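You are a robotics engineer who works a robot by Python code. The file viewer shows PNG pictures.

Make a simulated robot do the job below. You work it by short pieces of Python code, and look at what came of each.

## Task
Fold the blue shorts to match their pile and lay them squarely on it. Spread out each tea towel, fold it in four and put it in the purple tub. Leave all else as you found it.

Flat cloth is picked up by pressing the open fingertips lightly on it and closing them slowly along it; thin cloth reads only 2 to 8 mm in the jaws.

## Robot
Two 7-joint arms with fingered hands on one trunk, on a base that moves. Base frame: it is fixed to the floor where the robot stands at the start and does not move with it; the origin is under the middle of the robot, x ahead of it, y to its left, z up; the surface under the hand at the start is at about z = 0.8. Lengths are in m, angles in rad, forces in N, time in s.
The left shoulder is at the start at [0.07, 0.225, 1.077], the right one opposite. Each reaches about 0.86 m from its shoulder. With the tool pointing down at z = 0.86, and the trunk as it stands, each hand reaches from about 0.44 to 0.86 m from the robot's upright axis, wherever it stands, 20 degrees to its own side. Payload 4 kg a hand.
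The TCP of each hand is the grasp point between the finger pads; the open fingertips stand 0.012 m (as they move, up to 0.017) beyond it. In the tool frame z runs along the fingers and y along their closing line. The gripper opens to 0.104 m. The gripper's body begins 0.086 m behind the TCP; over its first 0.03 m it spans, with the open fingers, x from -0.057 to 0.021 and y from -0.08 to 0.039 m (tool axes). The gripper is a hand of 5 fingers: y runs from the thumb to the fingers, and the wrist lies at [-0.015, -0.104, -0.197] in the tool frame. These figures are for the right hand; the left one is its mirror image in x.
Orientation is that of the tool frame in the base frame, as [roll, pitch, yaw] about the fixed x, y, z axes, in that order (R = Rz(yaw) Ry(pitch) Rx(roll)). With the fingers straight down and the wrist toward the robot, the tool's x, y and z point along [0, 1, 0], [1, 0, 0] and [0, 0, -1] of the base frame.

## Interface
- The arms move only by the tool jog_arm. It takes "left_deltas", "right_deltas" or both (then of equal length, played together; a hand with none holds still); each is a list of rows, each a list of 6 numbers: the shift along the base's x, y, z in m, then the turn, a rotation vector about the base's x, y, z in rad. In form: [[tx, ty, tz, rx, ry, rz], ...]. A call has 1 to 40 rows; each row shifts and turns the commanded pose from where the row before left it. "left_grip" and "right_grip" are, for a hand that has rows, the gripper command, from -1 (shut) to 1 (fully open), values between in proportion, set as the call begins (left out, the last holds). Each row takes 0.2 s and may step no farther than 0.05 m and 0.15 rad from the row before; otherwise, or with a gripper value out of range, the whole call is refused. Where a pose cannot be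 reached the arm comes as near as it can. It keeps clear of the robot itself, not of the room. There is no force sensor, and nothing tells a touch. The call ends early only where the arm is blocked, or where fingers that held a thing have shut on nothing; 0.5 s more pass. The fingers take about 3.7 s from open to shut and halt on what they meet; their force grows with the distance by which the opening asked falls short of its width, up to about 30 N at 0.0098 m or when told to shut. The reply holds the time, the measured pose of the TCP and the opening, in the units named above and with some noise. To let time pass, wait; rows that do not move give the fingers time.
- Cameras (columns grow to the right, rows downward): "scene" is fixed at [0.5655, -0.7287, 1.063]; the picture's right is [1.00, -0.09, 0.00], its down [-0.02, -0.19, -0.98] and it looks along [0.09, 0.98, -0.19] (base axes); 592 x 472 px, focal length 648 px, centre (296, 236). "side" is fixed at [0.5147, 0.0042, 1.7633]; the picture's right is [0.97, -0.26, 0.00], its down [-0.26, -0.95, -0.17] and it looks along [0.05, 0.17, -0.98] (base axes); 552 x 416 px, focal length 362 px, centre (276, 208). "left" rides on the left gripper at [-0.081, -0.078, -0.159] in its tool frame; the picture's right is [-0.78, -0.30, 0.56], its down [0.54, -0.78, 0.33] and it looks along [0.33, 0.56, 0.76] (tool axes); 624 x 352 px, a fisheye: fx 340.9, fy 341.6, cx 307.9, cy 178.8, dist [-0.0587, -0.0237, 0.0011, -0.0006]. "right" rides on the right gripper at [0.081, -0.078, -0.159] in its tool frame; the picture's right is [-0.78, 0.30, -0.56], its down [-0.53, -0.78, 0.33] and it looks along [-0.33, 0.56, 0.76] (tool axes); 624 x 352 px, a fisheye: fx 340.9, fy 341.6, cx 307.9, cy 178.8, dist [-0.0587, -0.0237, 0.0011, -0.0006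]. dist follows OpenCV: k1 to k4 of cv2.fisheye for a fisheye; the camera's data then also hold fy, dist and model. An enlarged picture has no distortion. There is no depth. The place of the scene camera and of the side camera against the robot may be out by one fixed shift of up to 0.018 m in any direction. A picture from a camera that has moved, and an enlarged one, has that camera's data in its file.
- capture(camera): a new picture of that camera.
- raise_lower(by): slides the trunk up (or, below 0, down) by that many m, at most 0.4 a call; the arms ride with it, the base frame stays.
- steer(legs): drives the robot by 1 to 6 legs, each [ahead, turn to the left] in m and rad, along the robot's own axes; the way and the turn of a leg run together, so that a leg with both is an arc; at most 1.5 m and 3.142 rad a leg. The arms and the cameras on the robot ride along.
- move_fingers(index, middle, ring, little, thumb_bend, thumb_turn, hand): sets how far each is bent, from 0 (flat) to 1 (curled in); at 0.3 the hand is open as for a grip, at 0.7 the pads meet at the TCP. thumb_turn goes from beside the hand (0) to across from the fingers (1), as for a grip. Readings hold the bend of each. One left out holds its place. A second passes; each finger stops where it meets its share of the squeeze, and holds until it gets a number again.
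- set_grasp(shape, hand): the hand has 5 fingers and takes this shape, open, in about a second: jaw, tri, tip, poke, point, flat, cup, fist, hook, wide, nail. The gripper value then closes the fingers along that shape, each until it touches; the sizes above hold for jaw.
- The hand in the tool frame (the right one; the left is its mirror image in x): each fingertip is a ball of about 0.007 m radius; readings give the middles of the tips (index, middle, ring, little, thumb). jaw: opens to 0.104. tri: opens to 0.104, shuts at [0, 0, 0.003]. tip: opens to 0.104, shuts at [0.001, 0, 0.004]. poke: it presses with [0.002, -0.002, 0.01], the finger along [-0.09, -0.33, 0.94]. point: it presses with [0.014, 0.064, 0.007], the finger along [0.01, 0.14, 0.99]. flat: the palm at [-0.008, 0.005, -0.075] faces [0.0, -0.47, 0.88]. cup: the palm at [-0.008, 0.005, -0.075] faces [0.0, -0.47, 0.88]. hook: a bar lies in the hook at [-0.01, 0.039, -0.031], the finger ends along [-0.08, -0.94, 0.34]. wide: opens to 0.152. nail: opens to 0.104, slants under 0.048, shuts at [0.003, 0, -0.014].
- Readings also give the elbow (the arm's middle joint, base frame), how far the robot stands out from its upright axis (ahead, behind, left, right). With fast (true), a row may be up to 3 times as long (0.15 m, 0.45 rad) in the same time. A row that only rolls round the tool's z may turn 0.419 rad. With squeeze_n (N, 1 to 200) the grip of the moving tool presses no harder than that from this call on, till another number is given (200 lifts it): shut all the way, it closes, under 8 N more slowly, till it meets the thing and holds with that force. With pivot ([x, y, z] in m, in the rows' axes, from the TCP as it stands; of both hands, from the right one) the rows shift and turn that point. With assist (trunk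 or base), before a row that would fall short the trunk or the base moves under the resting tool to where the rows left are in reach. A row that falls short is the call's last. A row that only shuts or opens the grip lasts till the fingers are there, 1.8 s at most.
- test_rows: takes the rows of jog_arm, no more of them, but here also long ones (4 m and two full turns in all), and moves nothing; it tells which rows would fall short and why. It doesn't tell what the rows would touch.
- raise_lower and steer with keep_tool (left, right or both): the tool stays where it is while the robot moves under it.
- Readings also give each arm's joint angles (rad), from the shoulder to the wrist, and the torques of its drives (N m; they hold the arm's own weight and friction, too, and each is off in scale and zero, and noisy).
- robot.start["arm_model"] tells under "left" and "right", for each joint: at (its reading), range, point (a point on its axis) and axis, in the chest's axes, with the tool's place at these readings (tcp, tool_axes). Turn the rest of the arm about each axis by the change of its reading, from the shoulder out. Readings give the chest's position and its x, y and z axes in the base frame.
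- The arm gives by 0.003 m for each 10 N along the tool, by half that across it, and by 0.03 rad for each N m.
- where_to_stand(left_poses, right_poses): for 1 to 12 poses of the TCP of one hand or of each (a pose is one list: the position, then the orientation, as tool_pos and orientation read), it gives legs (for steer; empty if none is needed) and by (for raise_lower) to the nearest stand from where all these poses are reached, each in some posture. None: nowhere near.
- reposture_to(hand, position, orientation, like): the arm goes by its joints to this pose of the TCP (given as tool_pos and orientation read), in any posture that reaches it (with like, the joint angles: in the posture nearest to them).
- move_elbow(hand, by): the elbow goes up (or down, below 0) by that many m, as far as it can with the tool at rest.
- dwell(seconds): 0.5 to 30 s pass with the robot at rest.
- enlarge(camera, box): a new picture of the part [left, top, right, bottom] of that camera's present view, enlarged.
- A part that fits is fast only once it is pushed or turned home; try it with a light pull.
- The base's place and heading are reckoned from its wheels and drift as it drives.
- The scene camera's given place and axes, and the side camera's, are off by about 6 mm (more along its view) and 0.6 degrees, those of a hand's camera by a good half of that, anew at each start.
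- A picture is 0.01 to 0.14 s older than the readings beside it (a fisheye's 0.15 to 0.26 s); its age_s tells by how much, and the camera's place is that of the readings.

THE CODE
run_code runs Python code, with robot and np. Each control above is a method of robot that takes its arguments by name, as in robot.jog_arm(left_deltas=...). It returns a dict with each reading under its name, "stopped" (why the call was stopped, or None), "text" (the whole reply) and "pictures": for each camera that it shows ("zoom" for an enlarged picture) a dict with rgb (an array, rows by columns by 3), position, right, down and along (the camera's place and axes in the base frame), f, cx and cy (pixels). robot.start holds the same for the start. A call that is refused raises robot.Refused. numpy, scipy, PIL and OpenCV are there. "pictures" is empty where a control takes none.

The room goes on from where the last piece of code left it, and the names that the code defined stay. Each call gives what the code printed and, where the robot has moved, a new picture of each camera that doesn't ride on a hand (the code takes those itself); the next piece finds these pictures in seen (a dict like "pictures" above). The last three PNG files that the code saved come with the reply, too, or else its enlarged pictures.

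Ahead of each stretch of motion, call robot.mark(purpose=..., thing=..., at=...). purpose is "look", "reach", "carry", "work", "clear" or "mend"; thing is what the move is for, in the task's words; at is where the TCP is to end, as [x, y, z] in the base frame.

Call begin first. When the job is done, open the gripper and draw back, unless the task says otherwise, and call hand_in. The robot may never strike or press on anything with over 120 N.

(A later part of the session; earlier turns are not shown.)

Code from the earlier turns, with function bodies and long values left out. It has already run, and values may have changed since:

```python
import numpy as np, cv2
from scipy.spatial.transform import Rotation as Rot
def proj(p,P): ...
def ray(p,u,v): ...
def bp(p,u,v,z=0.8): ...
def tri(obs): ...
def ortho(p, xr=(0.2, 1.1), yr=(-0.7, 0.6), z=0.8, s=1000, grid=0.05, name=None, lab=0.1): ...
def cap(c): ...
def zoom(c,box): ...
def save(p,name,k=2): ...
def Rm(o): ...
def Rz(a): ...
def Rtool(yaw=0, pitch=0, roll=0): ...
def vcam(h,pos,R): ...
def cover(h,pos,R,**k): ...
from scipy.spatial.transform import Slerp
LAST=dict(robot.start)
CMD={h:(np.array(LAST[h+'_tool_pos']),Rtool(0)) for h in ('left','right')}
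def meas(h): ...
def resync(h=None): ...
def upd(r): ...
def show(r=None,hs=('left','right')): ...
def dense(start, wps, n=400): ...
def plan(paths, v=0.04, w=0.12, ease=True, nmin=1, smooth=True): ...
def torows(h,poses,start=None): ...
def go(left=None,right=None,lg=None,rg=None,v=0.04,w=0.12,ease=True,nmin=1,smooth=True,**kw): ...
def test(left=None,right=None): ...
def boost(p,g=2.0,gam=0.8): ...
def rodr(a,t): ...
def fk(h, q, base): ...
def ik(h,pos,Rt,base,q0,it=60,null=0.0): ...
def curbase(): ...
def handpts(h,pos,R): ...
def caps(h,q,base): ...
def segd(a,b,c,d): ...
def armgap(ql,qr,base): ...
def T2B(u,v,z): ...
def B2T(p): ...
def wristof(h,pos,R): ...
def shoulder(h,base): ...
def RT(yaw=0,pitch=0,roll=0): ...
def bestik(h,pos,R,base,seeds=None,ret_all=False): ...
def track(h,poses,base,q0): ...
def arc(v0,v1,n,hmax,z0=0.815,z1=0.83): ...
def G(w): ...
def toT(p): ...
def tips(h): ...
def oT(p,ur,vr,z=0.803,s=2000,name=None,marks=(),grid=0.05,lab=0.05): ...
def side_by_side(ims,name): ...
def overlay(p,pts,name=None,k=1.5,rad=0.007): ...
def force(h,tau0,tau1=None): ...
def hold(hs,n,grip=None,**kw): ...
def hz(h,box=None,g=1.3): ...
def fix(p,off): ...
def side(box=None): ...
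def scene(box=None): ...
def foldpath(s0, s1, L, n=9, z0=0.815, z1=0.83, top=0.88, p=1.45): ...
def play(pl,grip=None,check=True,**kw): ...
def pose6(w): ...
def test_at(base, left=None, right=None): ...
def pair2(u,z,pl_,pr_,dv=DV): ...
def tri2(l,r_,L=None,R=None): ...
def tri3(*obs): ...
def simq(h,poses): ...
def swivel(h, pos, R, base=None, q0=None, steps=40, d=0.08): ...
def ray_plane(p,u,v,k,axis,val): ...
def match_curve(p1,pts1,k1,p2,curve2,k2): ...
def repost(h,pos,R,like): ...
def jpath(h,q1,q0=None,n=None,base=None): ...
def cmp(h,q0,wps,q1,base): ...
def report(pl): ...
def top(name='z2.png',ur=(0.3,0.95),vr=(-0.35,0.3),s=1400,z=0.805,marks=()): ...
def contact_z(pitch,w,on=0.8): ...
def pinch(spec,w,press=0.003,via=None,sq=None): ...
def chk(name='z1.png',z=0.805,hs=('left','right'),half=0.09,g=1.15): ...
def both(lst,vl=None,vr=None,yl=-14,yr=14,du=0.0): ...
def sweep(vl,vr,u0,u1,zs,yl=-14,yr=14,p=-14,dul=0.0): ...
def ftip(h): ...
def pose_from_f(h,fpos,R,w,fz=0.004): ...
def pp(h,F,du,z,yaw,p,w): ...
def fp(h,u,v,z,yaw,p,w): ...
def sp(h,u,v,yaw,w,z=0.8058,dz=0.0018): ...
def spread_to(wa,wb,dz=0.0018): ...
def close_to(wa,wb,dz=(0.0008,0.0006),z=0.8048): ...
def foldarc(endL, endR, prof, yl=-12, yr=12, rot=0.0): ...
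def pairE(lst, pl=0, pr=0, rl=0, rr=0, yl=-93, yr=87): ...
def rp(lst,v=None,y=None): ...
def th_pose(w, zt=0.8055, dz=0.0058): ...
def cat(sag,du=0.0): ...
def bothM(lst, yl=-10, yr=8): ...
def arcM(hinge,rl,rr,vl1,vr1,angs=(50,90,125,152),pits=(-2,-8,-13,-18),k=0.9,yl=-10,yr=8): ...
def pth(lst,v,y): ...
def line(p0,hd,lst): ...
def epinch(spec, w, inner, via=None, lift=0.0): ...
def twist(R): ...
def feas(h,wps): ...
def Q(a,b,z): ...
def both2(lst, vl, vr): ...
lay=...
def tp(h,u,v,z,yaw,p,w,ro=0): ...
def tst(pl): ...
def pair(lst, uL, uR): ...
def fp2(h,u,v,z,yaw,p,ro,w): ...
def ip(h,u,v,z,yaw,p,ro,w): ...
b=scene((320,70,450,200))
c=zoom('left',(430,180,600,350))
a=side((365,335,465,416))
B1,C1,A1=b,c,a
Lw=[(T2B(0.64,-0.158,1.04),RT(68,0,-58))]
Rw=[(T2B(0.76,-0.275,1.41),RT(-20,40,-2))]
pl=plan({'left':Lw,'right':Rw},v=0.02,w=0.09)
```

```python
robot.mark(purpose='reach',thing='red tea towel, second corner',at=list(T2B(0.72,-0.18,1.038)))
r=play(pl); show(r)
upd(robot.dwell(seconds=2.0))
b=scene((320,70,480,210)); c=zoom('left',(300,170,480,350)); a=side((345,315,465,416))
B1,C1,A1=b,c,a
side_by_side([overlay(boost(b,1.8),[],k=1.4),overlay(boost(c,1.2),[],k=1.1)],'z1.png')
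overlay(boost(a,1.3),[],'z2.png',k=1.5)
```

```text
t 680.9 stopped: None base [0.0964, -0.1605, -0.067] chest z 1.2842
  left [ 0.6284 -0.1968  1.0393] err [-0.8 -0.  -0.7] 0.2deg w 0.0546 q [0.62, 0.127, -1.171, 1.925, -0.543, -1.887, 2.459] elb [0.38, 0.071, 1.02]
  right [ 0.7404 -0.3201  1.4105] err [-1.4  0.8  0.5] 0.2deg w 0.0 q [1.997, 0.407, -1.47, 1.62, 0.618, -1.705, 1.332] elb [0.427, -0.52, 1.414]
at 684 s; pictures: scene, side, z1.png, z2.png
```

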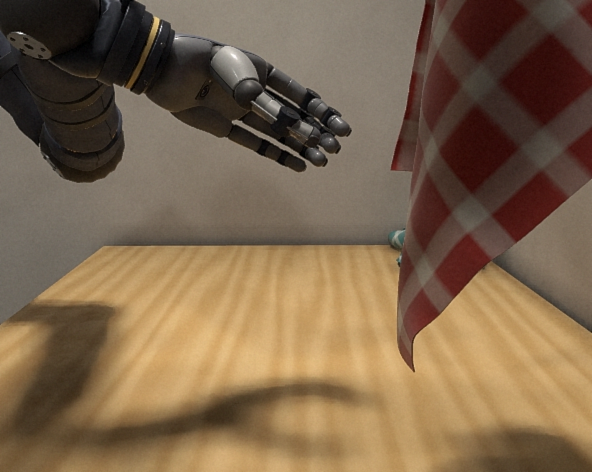

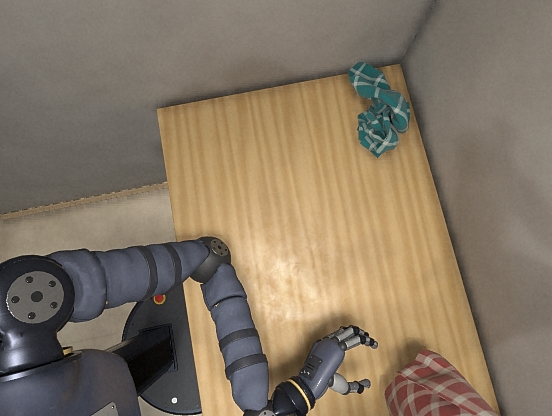

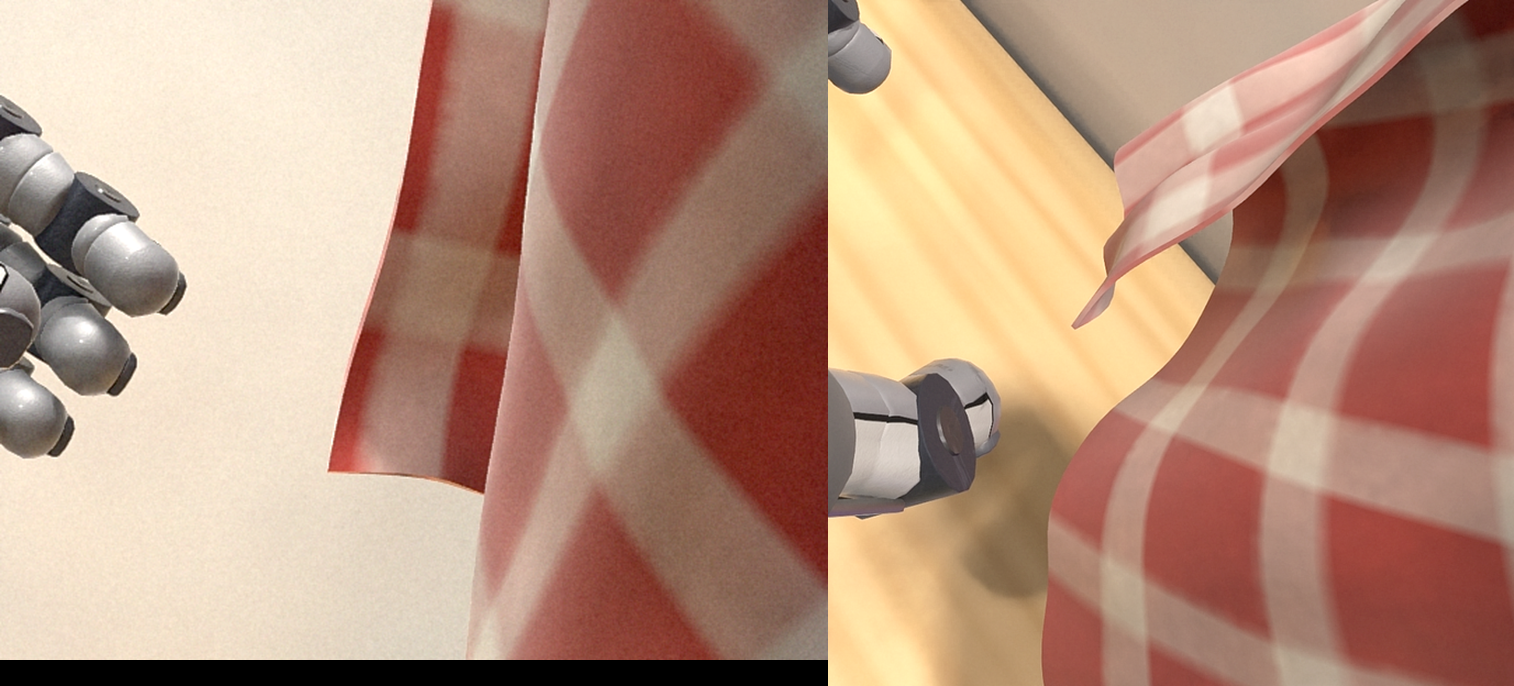

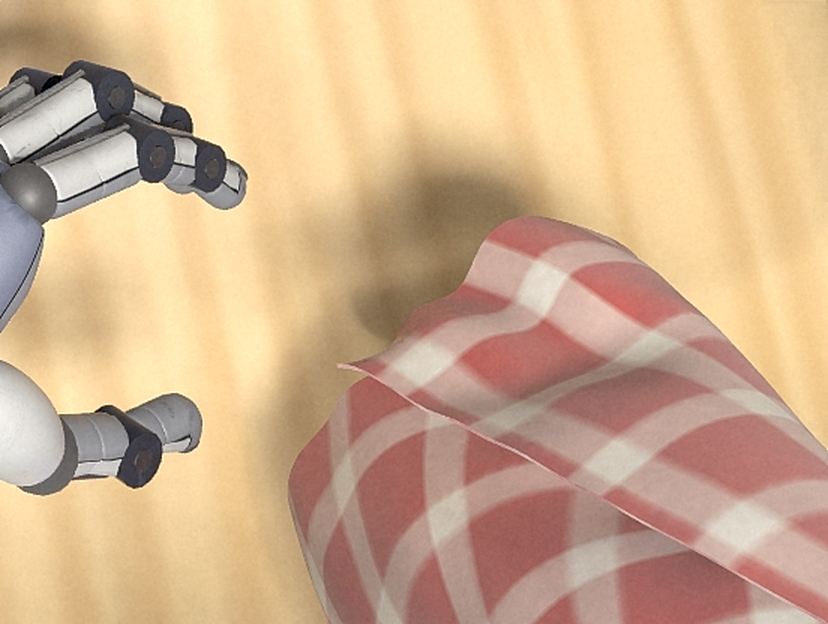

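```python
print('C1',tri3((B1,329,470,1.4),(C1,1073-828,327,1.1),(A1,337,366,1.5)))
print('x1',tri3((B1,440,290,1.4),(C1,1178-828,208,1.1),(A1,420,363,1.5)))
print('x2',tri3((C1,1212-828,115,1.1),(A1,540,285,1.5)))
print('tips',[B2T(t).round(3) for t in tips('left')])
print('index seen',tri3((B1,140,278,1.4),(A1,225,188,1.5)))
```

```text
C1 (array([ 0.683, -0.197,  1.016]), array([0.002 , 0.0012, 0.001 ]))
x1 (array([ 0.701, -0.192,  1.045]), array([0.002 , 0.0008, 0.0015]))
x2 (array([ 0.744, -0.18 ,  1.037]), array([0.0002, 0.0002]))
tips [array([ 0.658, -0.13 ,  1.043]), array([ 0.65 , -0.125,  1.027]), array([ 0.639, -0.121,  1.017]), array([ 0.622, -0.111,  1.009]), array([ 0.629, -0.193,  1.038])]
index seen (array([ 0.657, -0.131,  1.046]), array([0.0025, 0.0025]))
at 684 s; pictures: none, as the robot has not moved
```

```python
Rg=RT(71,0,-58)
r=go(left=[(T2B(0.675,-0.184,1.038),Rg),(T2B(0.704,-0.190,1.037),Rg)],v=0.025)
c0=zoom('left',(250,150,430,330))
r=play(plan({'left':[(T2B(0.705,-0.192,1.037),Rg)]},nmin=10,ease=False),{'left':-1},check=False)
if LAST['left_gripper_width']>0.006: hold(['left'],2)
show(None,('left',)); print(np.array(LAST['left_fingertips']))
a=side((345,315,465,416)); b=scene((320,70,480,210))
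side_by_side([overlay(boost(c0,1.2),[],k=1.0),hz('left'),overlay(boost(b,1.8),[],k=1.0)],'z1.png')
```

```text
t 692.0 stopped: None base [0.0964, -0.1605, -0.067] chest z 1.2846
  left [ 0.6906 -0.2345  1.0364] err [-1.4  0.2 -0.6] 0.1deg w 0.0 q [0.712, -0.019, -1.115, 1.609, -0.515, -1.777, 2.503] elb [0.401, 0.021, 1.041]
[[-0.0076  0.0015  0.004 ]
 [ 0.0111  0.0019  0.0033]
 [ 0.0272 -0.0002  0.0009]
 [ 0.0428  0.0015 -0.0117]
 [-0.0007 -0.0085  0.0026]]
at 693 s; pictures: scene, side, z1.png
```

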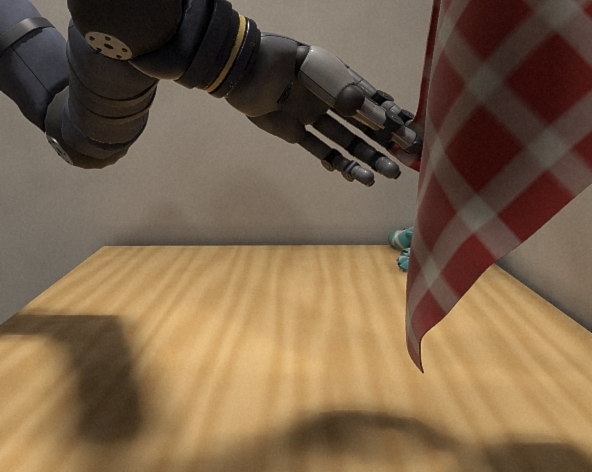

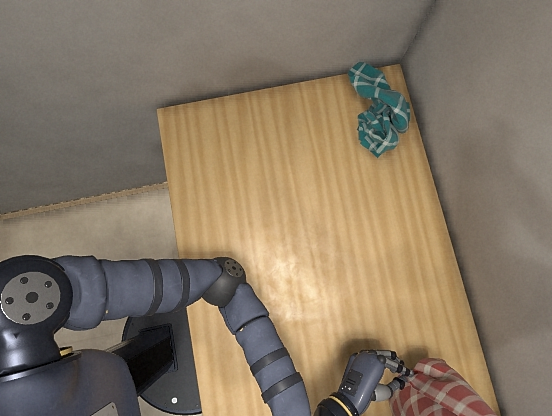

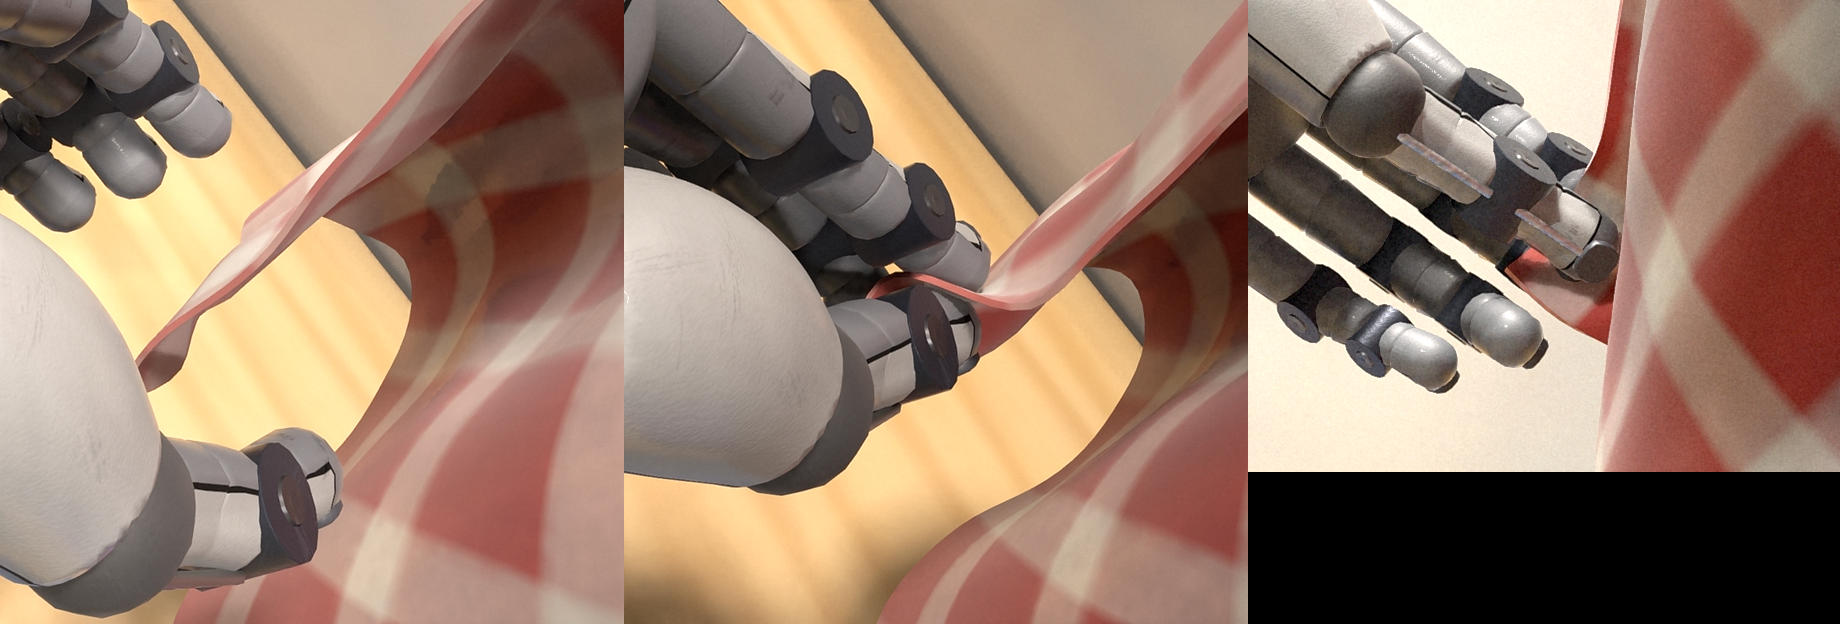

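```python
robot.mark(purpose='work',thing='red tea towel, spread out',at=list(T2B(0.79,0.092,1.16)))
def seesaw(Lend,Rend,LR,RR,n=4,slack=0.02):
    l0,r0=B2T(CMD['left'][0]),B2T(CMD['right'][0]); l1,r1=np.array(Lend),np.array(Rend)
    d0,d1=l0-r0,l1-r1; s0,s1=np.linalg.norm(d0),np.linalg.norm(d1); d0=d0/s0; d1=d1/s1
    om=np.arccos(np.clip(d0@d1,-1,1)); Lw=[];Rw=[]
    sl=Slerp([0,1],Rot.from_matrix([CMD['left'][1],LR])); sr=Slerp([0,1],Rot.from_matrix([CMD['right'][1],RR]))
    for t in np.linspace(0,1,n+1)[1:]:
        d=(np.sin((1-t)*om)*d0+np.sin(t*om)*d1)/np.sin(om); s=s0+(s1-s0)*t-slack*np.sin(np.pi*t); c=(l0+r0)/2*(1-t)+(l1+r1)/2*t
        Lw.append((T2B(*(c+d*s/2)),sl(t).as_matrix())); Rw.append((T2B(*(c-d*s/2)),sr(t).as_matrix()))
    return {'left':Lw,'right':Rw}
pl=plan(seesaw((0.79,0.089,1.16),(0.79,-0.291,1.16),RT(-10,24),RT(10,24)),v=0.035); report(pl)
r=play(pl); show(r)
upd(robot.dwell(seconds=1.0))
a=side(); b=scene()
side_by_side([overlay(a,[],k=1.5),overlay(boost(b,1.2),[],k=1.5)],'z1.png')
side_by_side([hz('left'),hz('right')],'z2.png')
side_by_side([overlay(boost(cap('left'),1.2),[],k=1.5),overlay(boost(cap('right'),1.2),[],k=1.5)],'z3.png')
```

```text
left 14 rows; ikerr 0.0 elbow end [0.38 0.33 1.24] minz 1.04 max v 0.33 wrist minz 1.13 q end [ 1.31  0.94 -1.17  1.72  0.8  -0.9   0.74] margin [1.66 0.44 1.39 0.56 2.06 0.25 0.56] max step 0.21
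right 14 rows; ikerr 0.0002 elbow end [ 0.43 -0.59  1.29] minz 1.29 max v -0.5 wrist minz 1.3 q end [ 1.58  0.73 -1.54  1.73  0.68 -0.95  1.12] margin [0.99 0.84 1.02 0.73 2.18 0.33 1.68] max step 0.06
span [0.362 0.383] gap 0.162
t 695.9 stopped: None base [0.0964, -0.1605, -0.067] chest z 1.2833
  left [0.7935 0.0405 1.1603] err [-0.5 -0.1  0.3] 0.4deg w 0.0 q [1.304, 0.942, -1.166, 1.73, 0.792, -0.895, 0.747] elb [0.4, 0.302, 1.236]
  right [ 0.7694 -0.3378  1.1597] err [-1.4  0.9 -0.3] 0.4deg w 0.0 q [1.592, 0.731, -1.557, 1.735, 0.679, -0.951, 1.133] elb [0.397, -0.611, 1.289]
at 700 s; pictures: scene, side, z1.png, z2.png, z3.png
```

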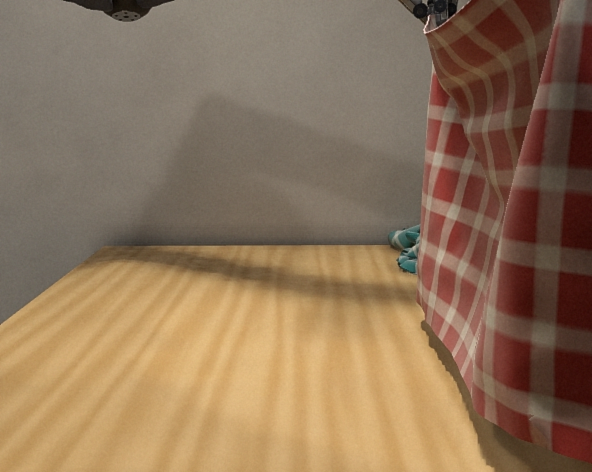

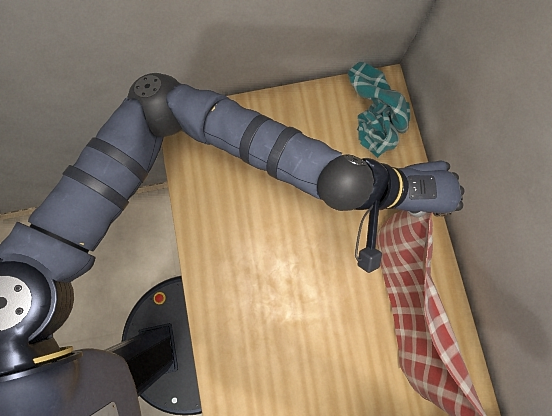

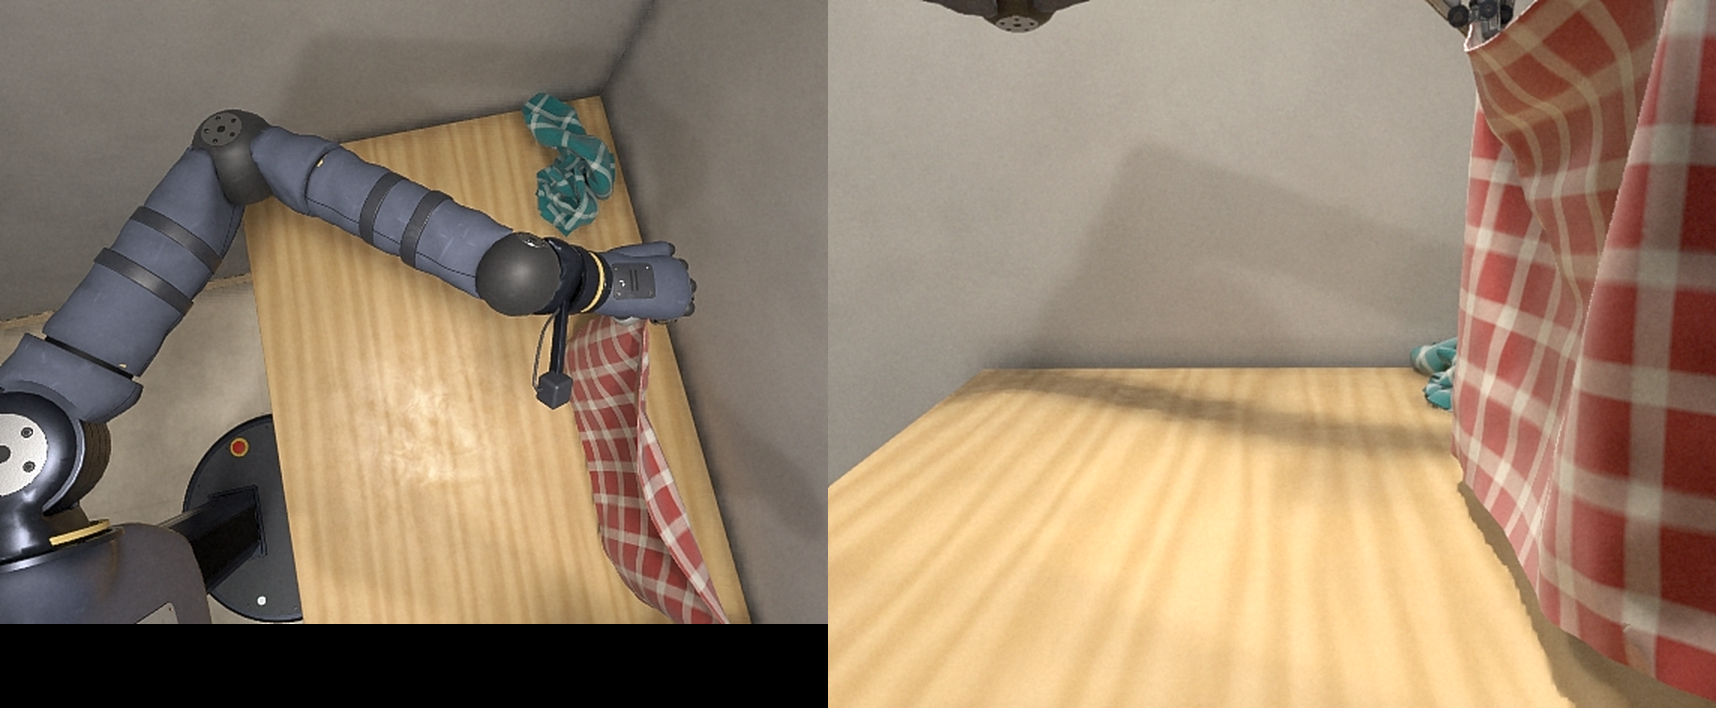

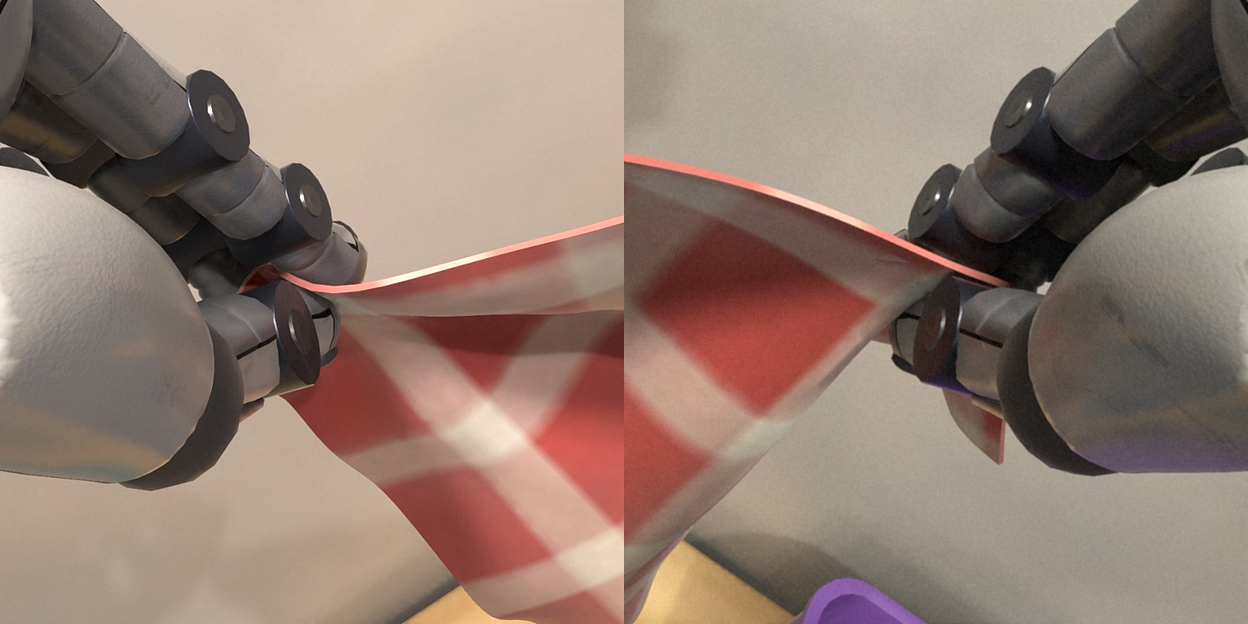

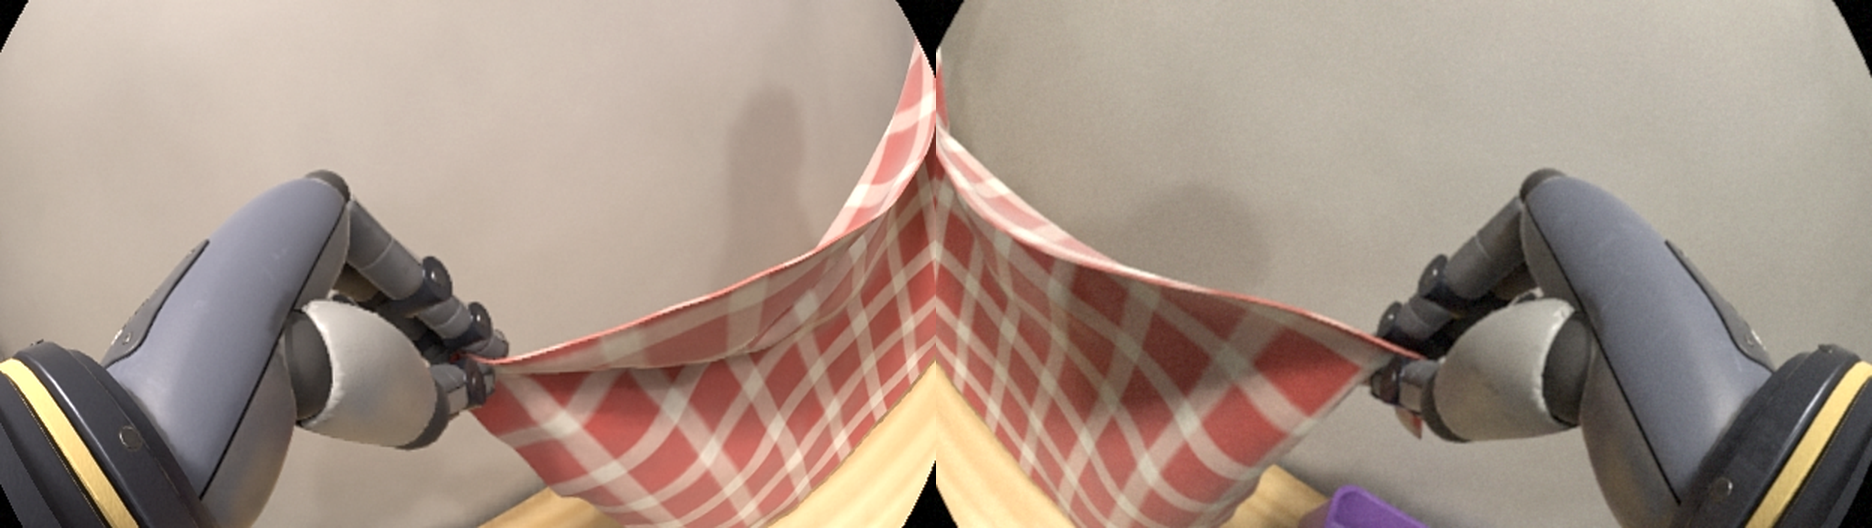

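```python
A1=side((350,190,510,416)); B1=scene((390,0,592,472)); print(A1['rgb'].shape,B1['rgb'].shape)
side_by_side([overlay(boost(A1,1.2),[],k=1.8),overlay(boost(B1,1.4),[],k=1.7)],'z1.png')
print(lay if 'lay' in globals() else None)
```

```text
(416, 552, 3) (472, 592, 3)
[(0.775, 1.105, 0, 0.018, (-52, 13, 20), (10, 22, 0)), (0.72, 1.073, 0, 0.017, (-58, 10, 18), (10, 18, 0)), (0.635, 1.005, -0.004, 0.012, (-64, 6, 10), (10, 8, 0)), (0.545, 0.925, -0.008, 0.008, (-68, 3, 0), (12, -6, 0)), (0.475, 0.864, -0.012, 0.003, (-70, 0, -10), (14, -16, 0)), (0.442, 0.838, -0.015, 0, (-70, 0, -14), (15, -20, 0))]
at 700 s; pictures: z1.png
```

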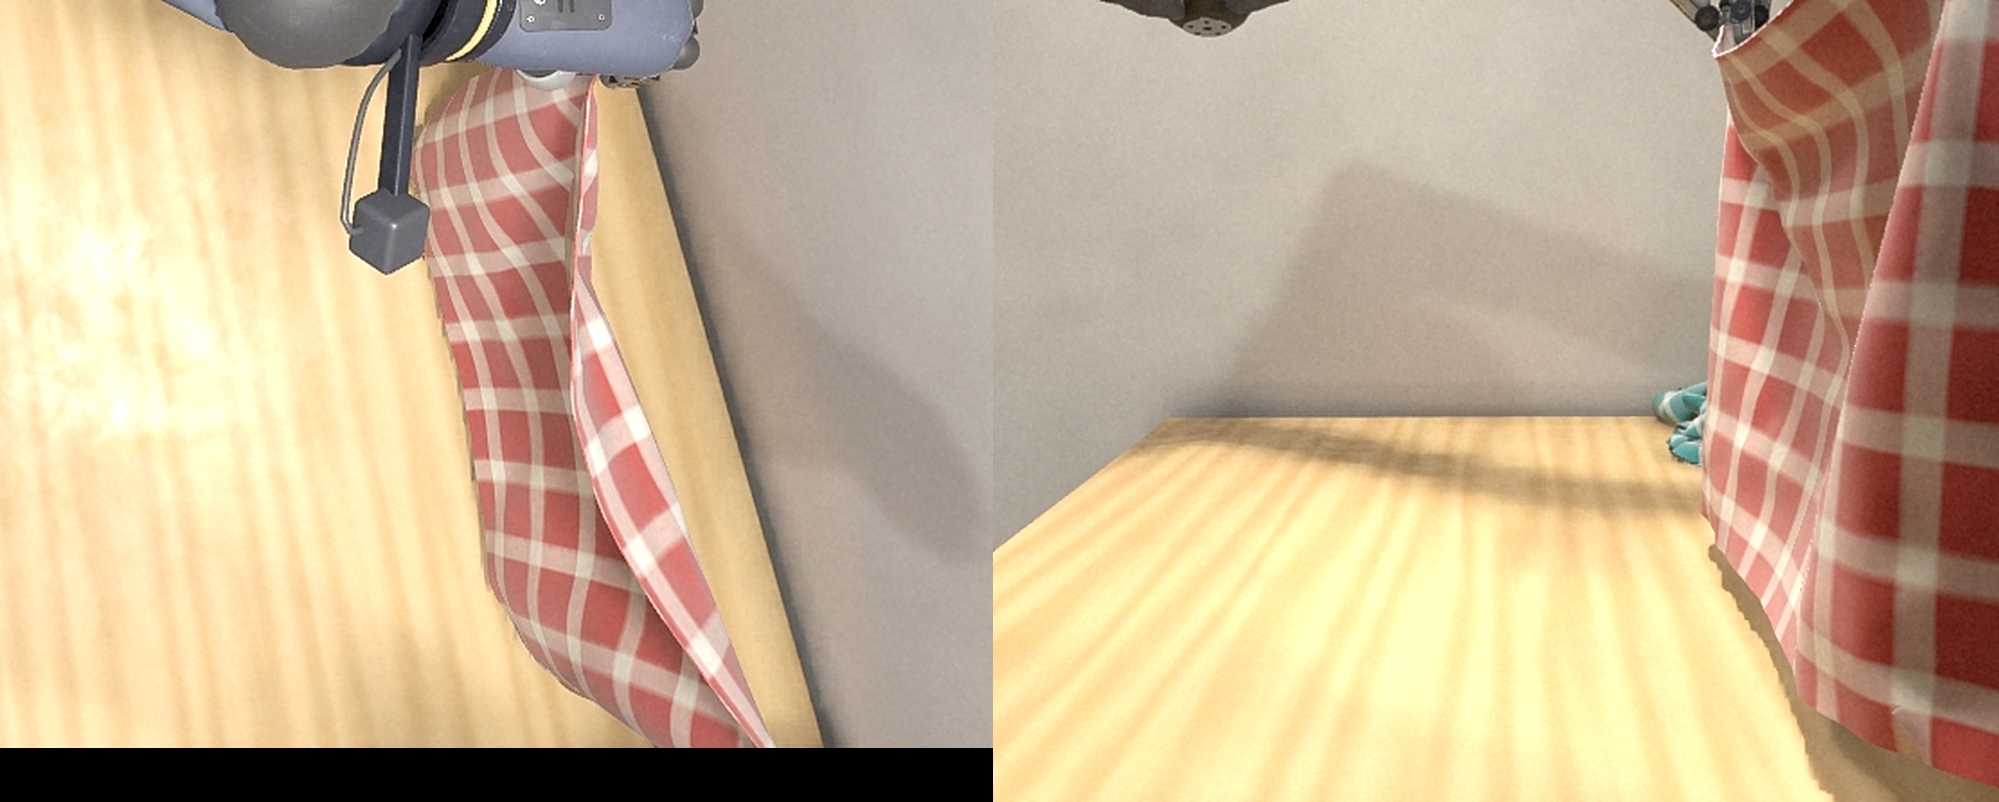

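```python
VL,VR=0.102,-0.291
layR=[(0.785,1.135,22,0,0.003),(0.73,1.10,18,0,0.003),(0.64,1.03,8,0,0.003),(0.545,0.945,-6,-0.002,0.002),(0.465,0.872,-16,-0.004,0),(0.428,0.84,-20,-0.005,0)]
pl=plan(bothM(layR,yl=-12,yr=12),v=0.03); report(pl)
r=play(pl); show(r)
top('z1.png',ur=(0.3,0.85),vr=(-0.38,0.22),s=1600)
b=scene(); overlay(boost(b,1.2),[],'z2.png',k=1.8)
side_by_side([hz('left'),hz('right')],'z3.png')
```

```text
left 18 rows; ikerr 0.0002 elbow end [0.27 0.37 1.19] minz 1.19 max v 0.38 wrist minz 1.06 q end [ 0.74  1.23 -1.53  2.24  0.58 -1.03  1.06] margin [1.67 1.31 1.03 0.27 2.   0.97 1.94] max step 0.09
right 18 rows; ikerr 0.0003 elbow end [ 0.39 -0.6   1.16] minz 1.16 max v -0.59 wrist minz 1.06 q end [ 1.09  0.8  -1.91  2.21  0.56 -1.23  1.46] margin [1.39 1.14 0.66 0.29 2.17 0.78 1.54] max step 0.09
span [0.389 0.394] gap 0.185
t 703.7 stopped: None base [0.0964, -0.1605, -0.067] chest z 1.2853
  left [0.427  0.0759 0.8394] err [-1.4 -0.1 -0.6] 0.2deg w 0.0 q [0.74, 1.23, -1.538, 2.232, 0.576, -1.019, 1.07] elb [0.288, 0.358, 1.19]
  right [ 0.4077 -0.3163  0.8404] err [-1.7  0.3  0.4] 0.3deg w 0.0 q [1.077, 0.801, -1.899, 2.208, 0.553, -1.232, 1.464] elb [0.348, -0.627, 1.164]
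at 704 s; pictures: scene, side, z1.png, z2.png, z3.png
```

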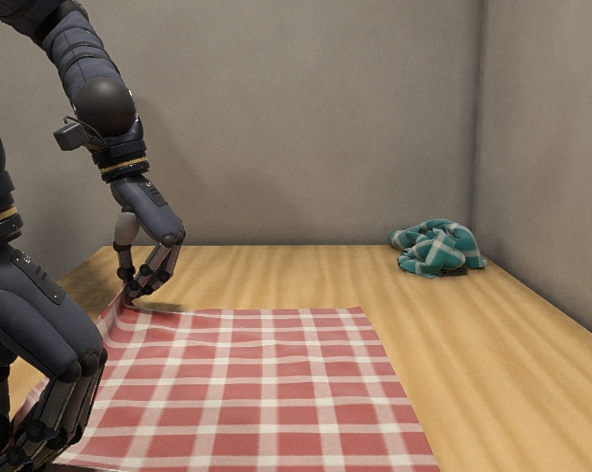

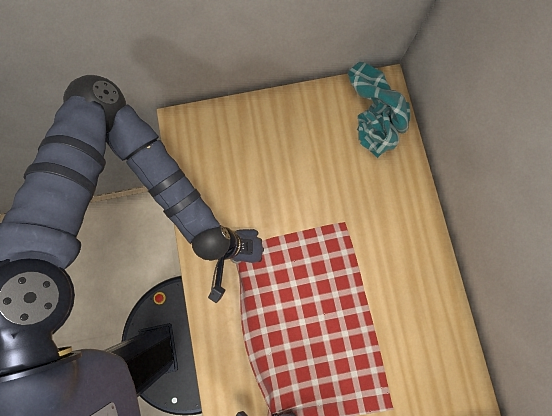

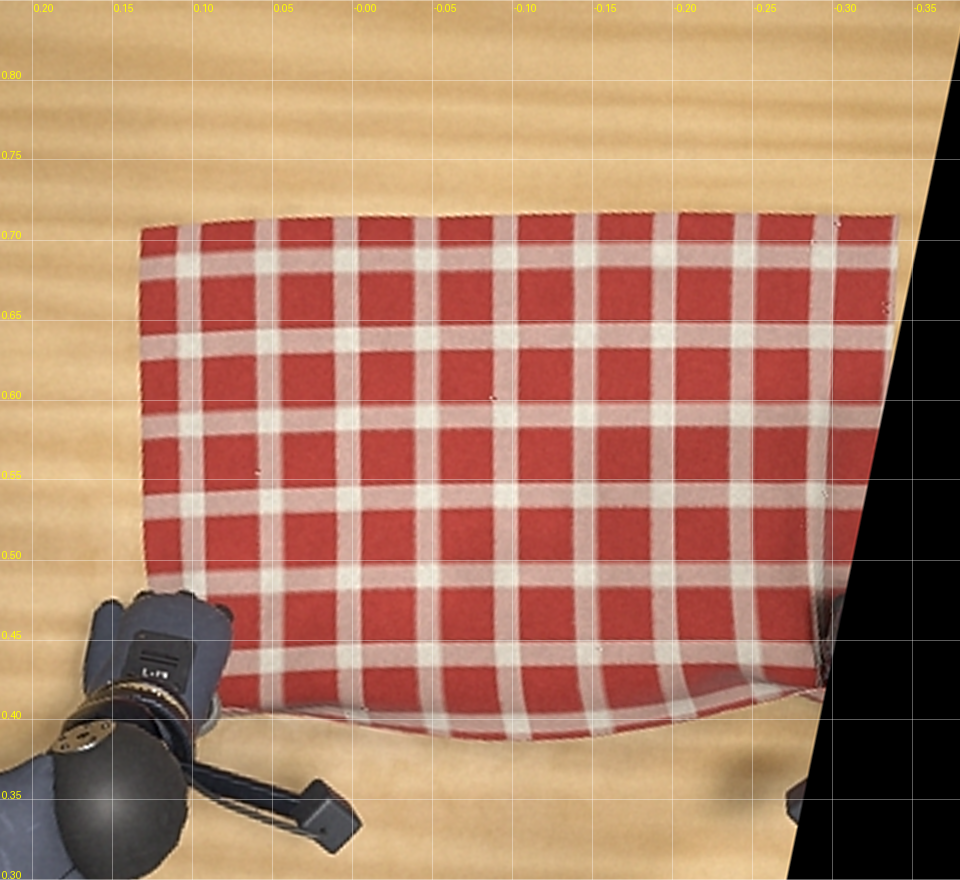

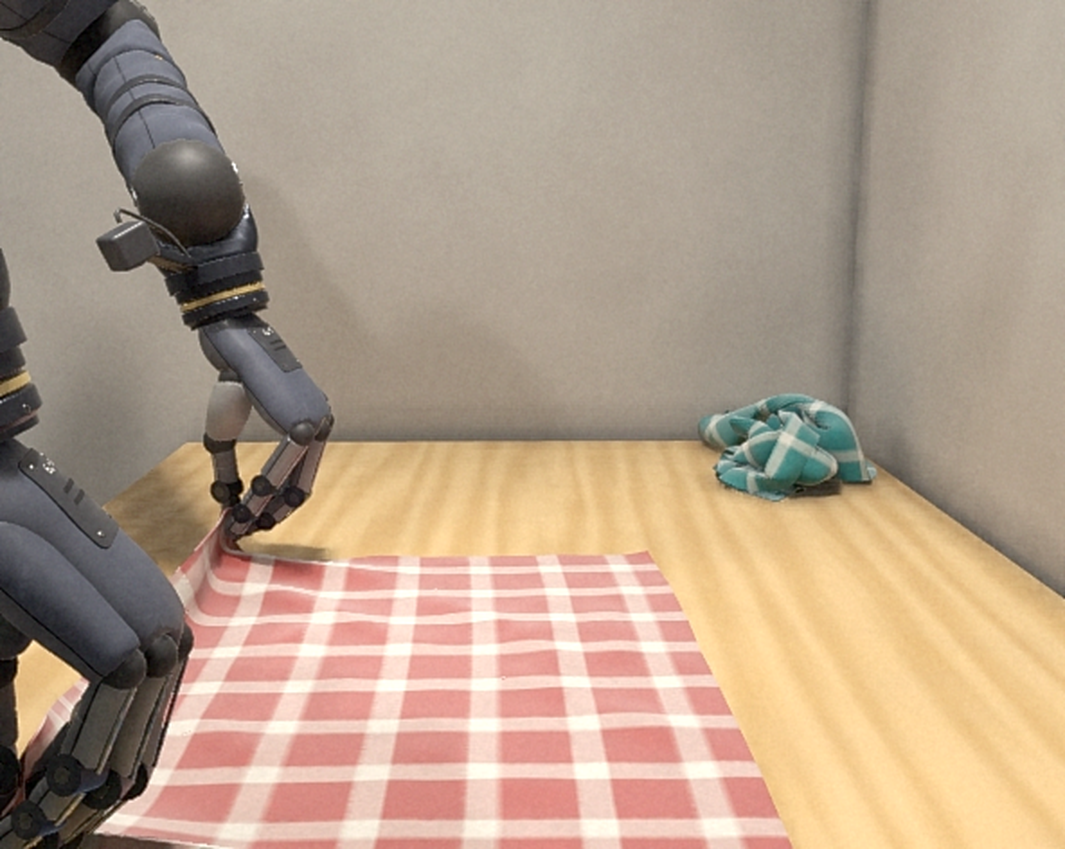

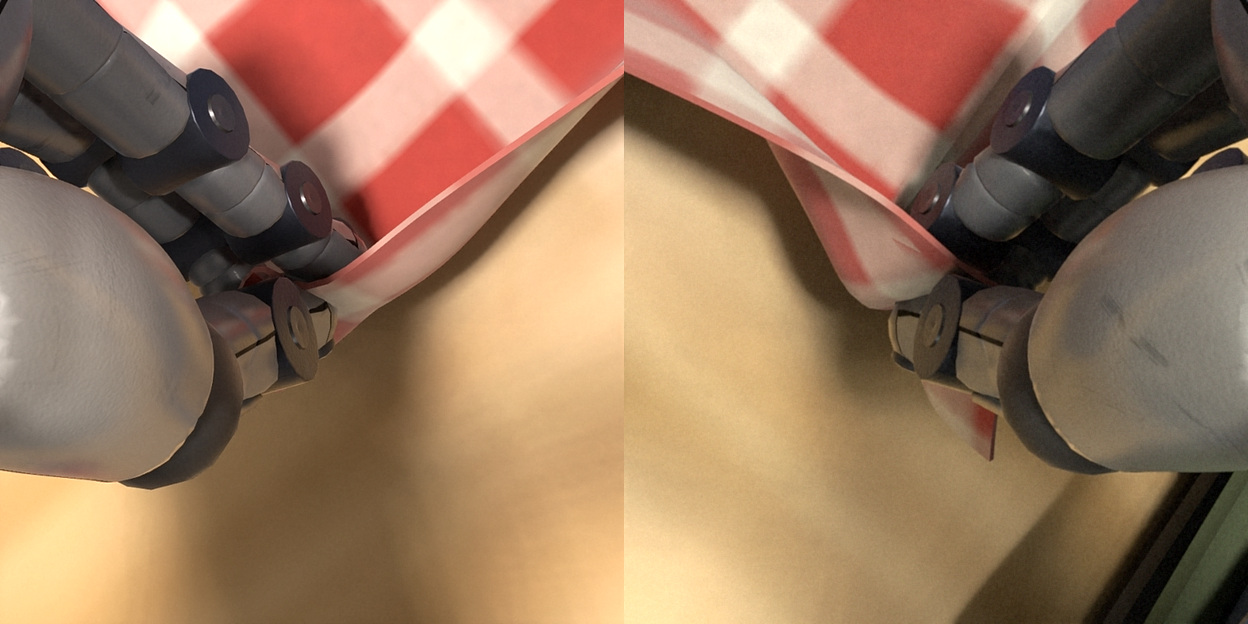

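```python
robot.mark(purpose='work',thing='red tea towel, first fold',at=list(T2B(0.687,0.106,0.826)))
A=arcM({'left':0.541,'right':0.547},0.152,0.145,0.107,-0.299,pits=(-16,-17,-20,-25),k=0.78,yl=-10,yr=10)
A['left'].append((T2B(0.687,0.107,0.828),RT(-8,-32))); A['right'].append((T2B(0.687,-0.299,0.828),RT(8,-32)))
pl=plan(A,v=0.025); report(pl)
r=play(pl); show(r)
top('z1.png',ur=(0.45,0.80),vr=(-0.38,0.22),s=2000)
chk('z2.png',z=0.806,half=0.07)
b=scene((150,200,520,472)); overlay(boost(b,1.2),[],'z3.png',k=2)
```

```text
left 16 rows; ikerr 0.0 elbow end [0.43 0.23 1.15] minz 1.15 max v 0.38 wrist minz 1.05 q end [ 1.07  0.57 -1.4   1.01  1.24 -1.18  0.32] margin [1.88 0.97 1.04 0.16 1.62 0.83 1.93] max step 0.18
right 16 rows; ikerr 0.0002 elbow end [ 0.47 -0.48  1.17] minz 1.17 max v -0.48 wrist minz 1.05 q end [ 1.22  0.35 -1.71  0.98  1.37 -1.1   0.56] margin [1.64 0.75 0.68 0.21 1.49 0.71 1.54] max step 0.19
span [0.394 0.406] gap 0.183
t 707.3 stopped: None base [0.0964, -0.1605, -0.067] chest z 1.2845
  left [0.6909 0.0637 0.8281] err [-1.4 -1.2  0.1] 0.4deg w 0.0 q [1.072, 0.578, -1.4, 1.025, 1.237, -1.176, 0.33] elb [0.445, 0.206, 1.15]
  right [ 0.6661 -0.3398  0.8289] err [-1.4  0.6  0.9] 0.0deg w 0.0 q [1.211, 0.356, -1.693, 0.995, 1.36, -1.11, 0.567] elb [0.44, -0.505, 1.171]
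at 708 s; pictures: scene, side, z1.png, z2.png, z3.png
```

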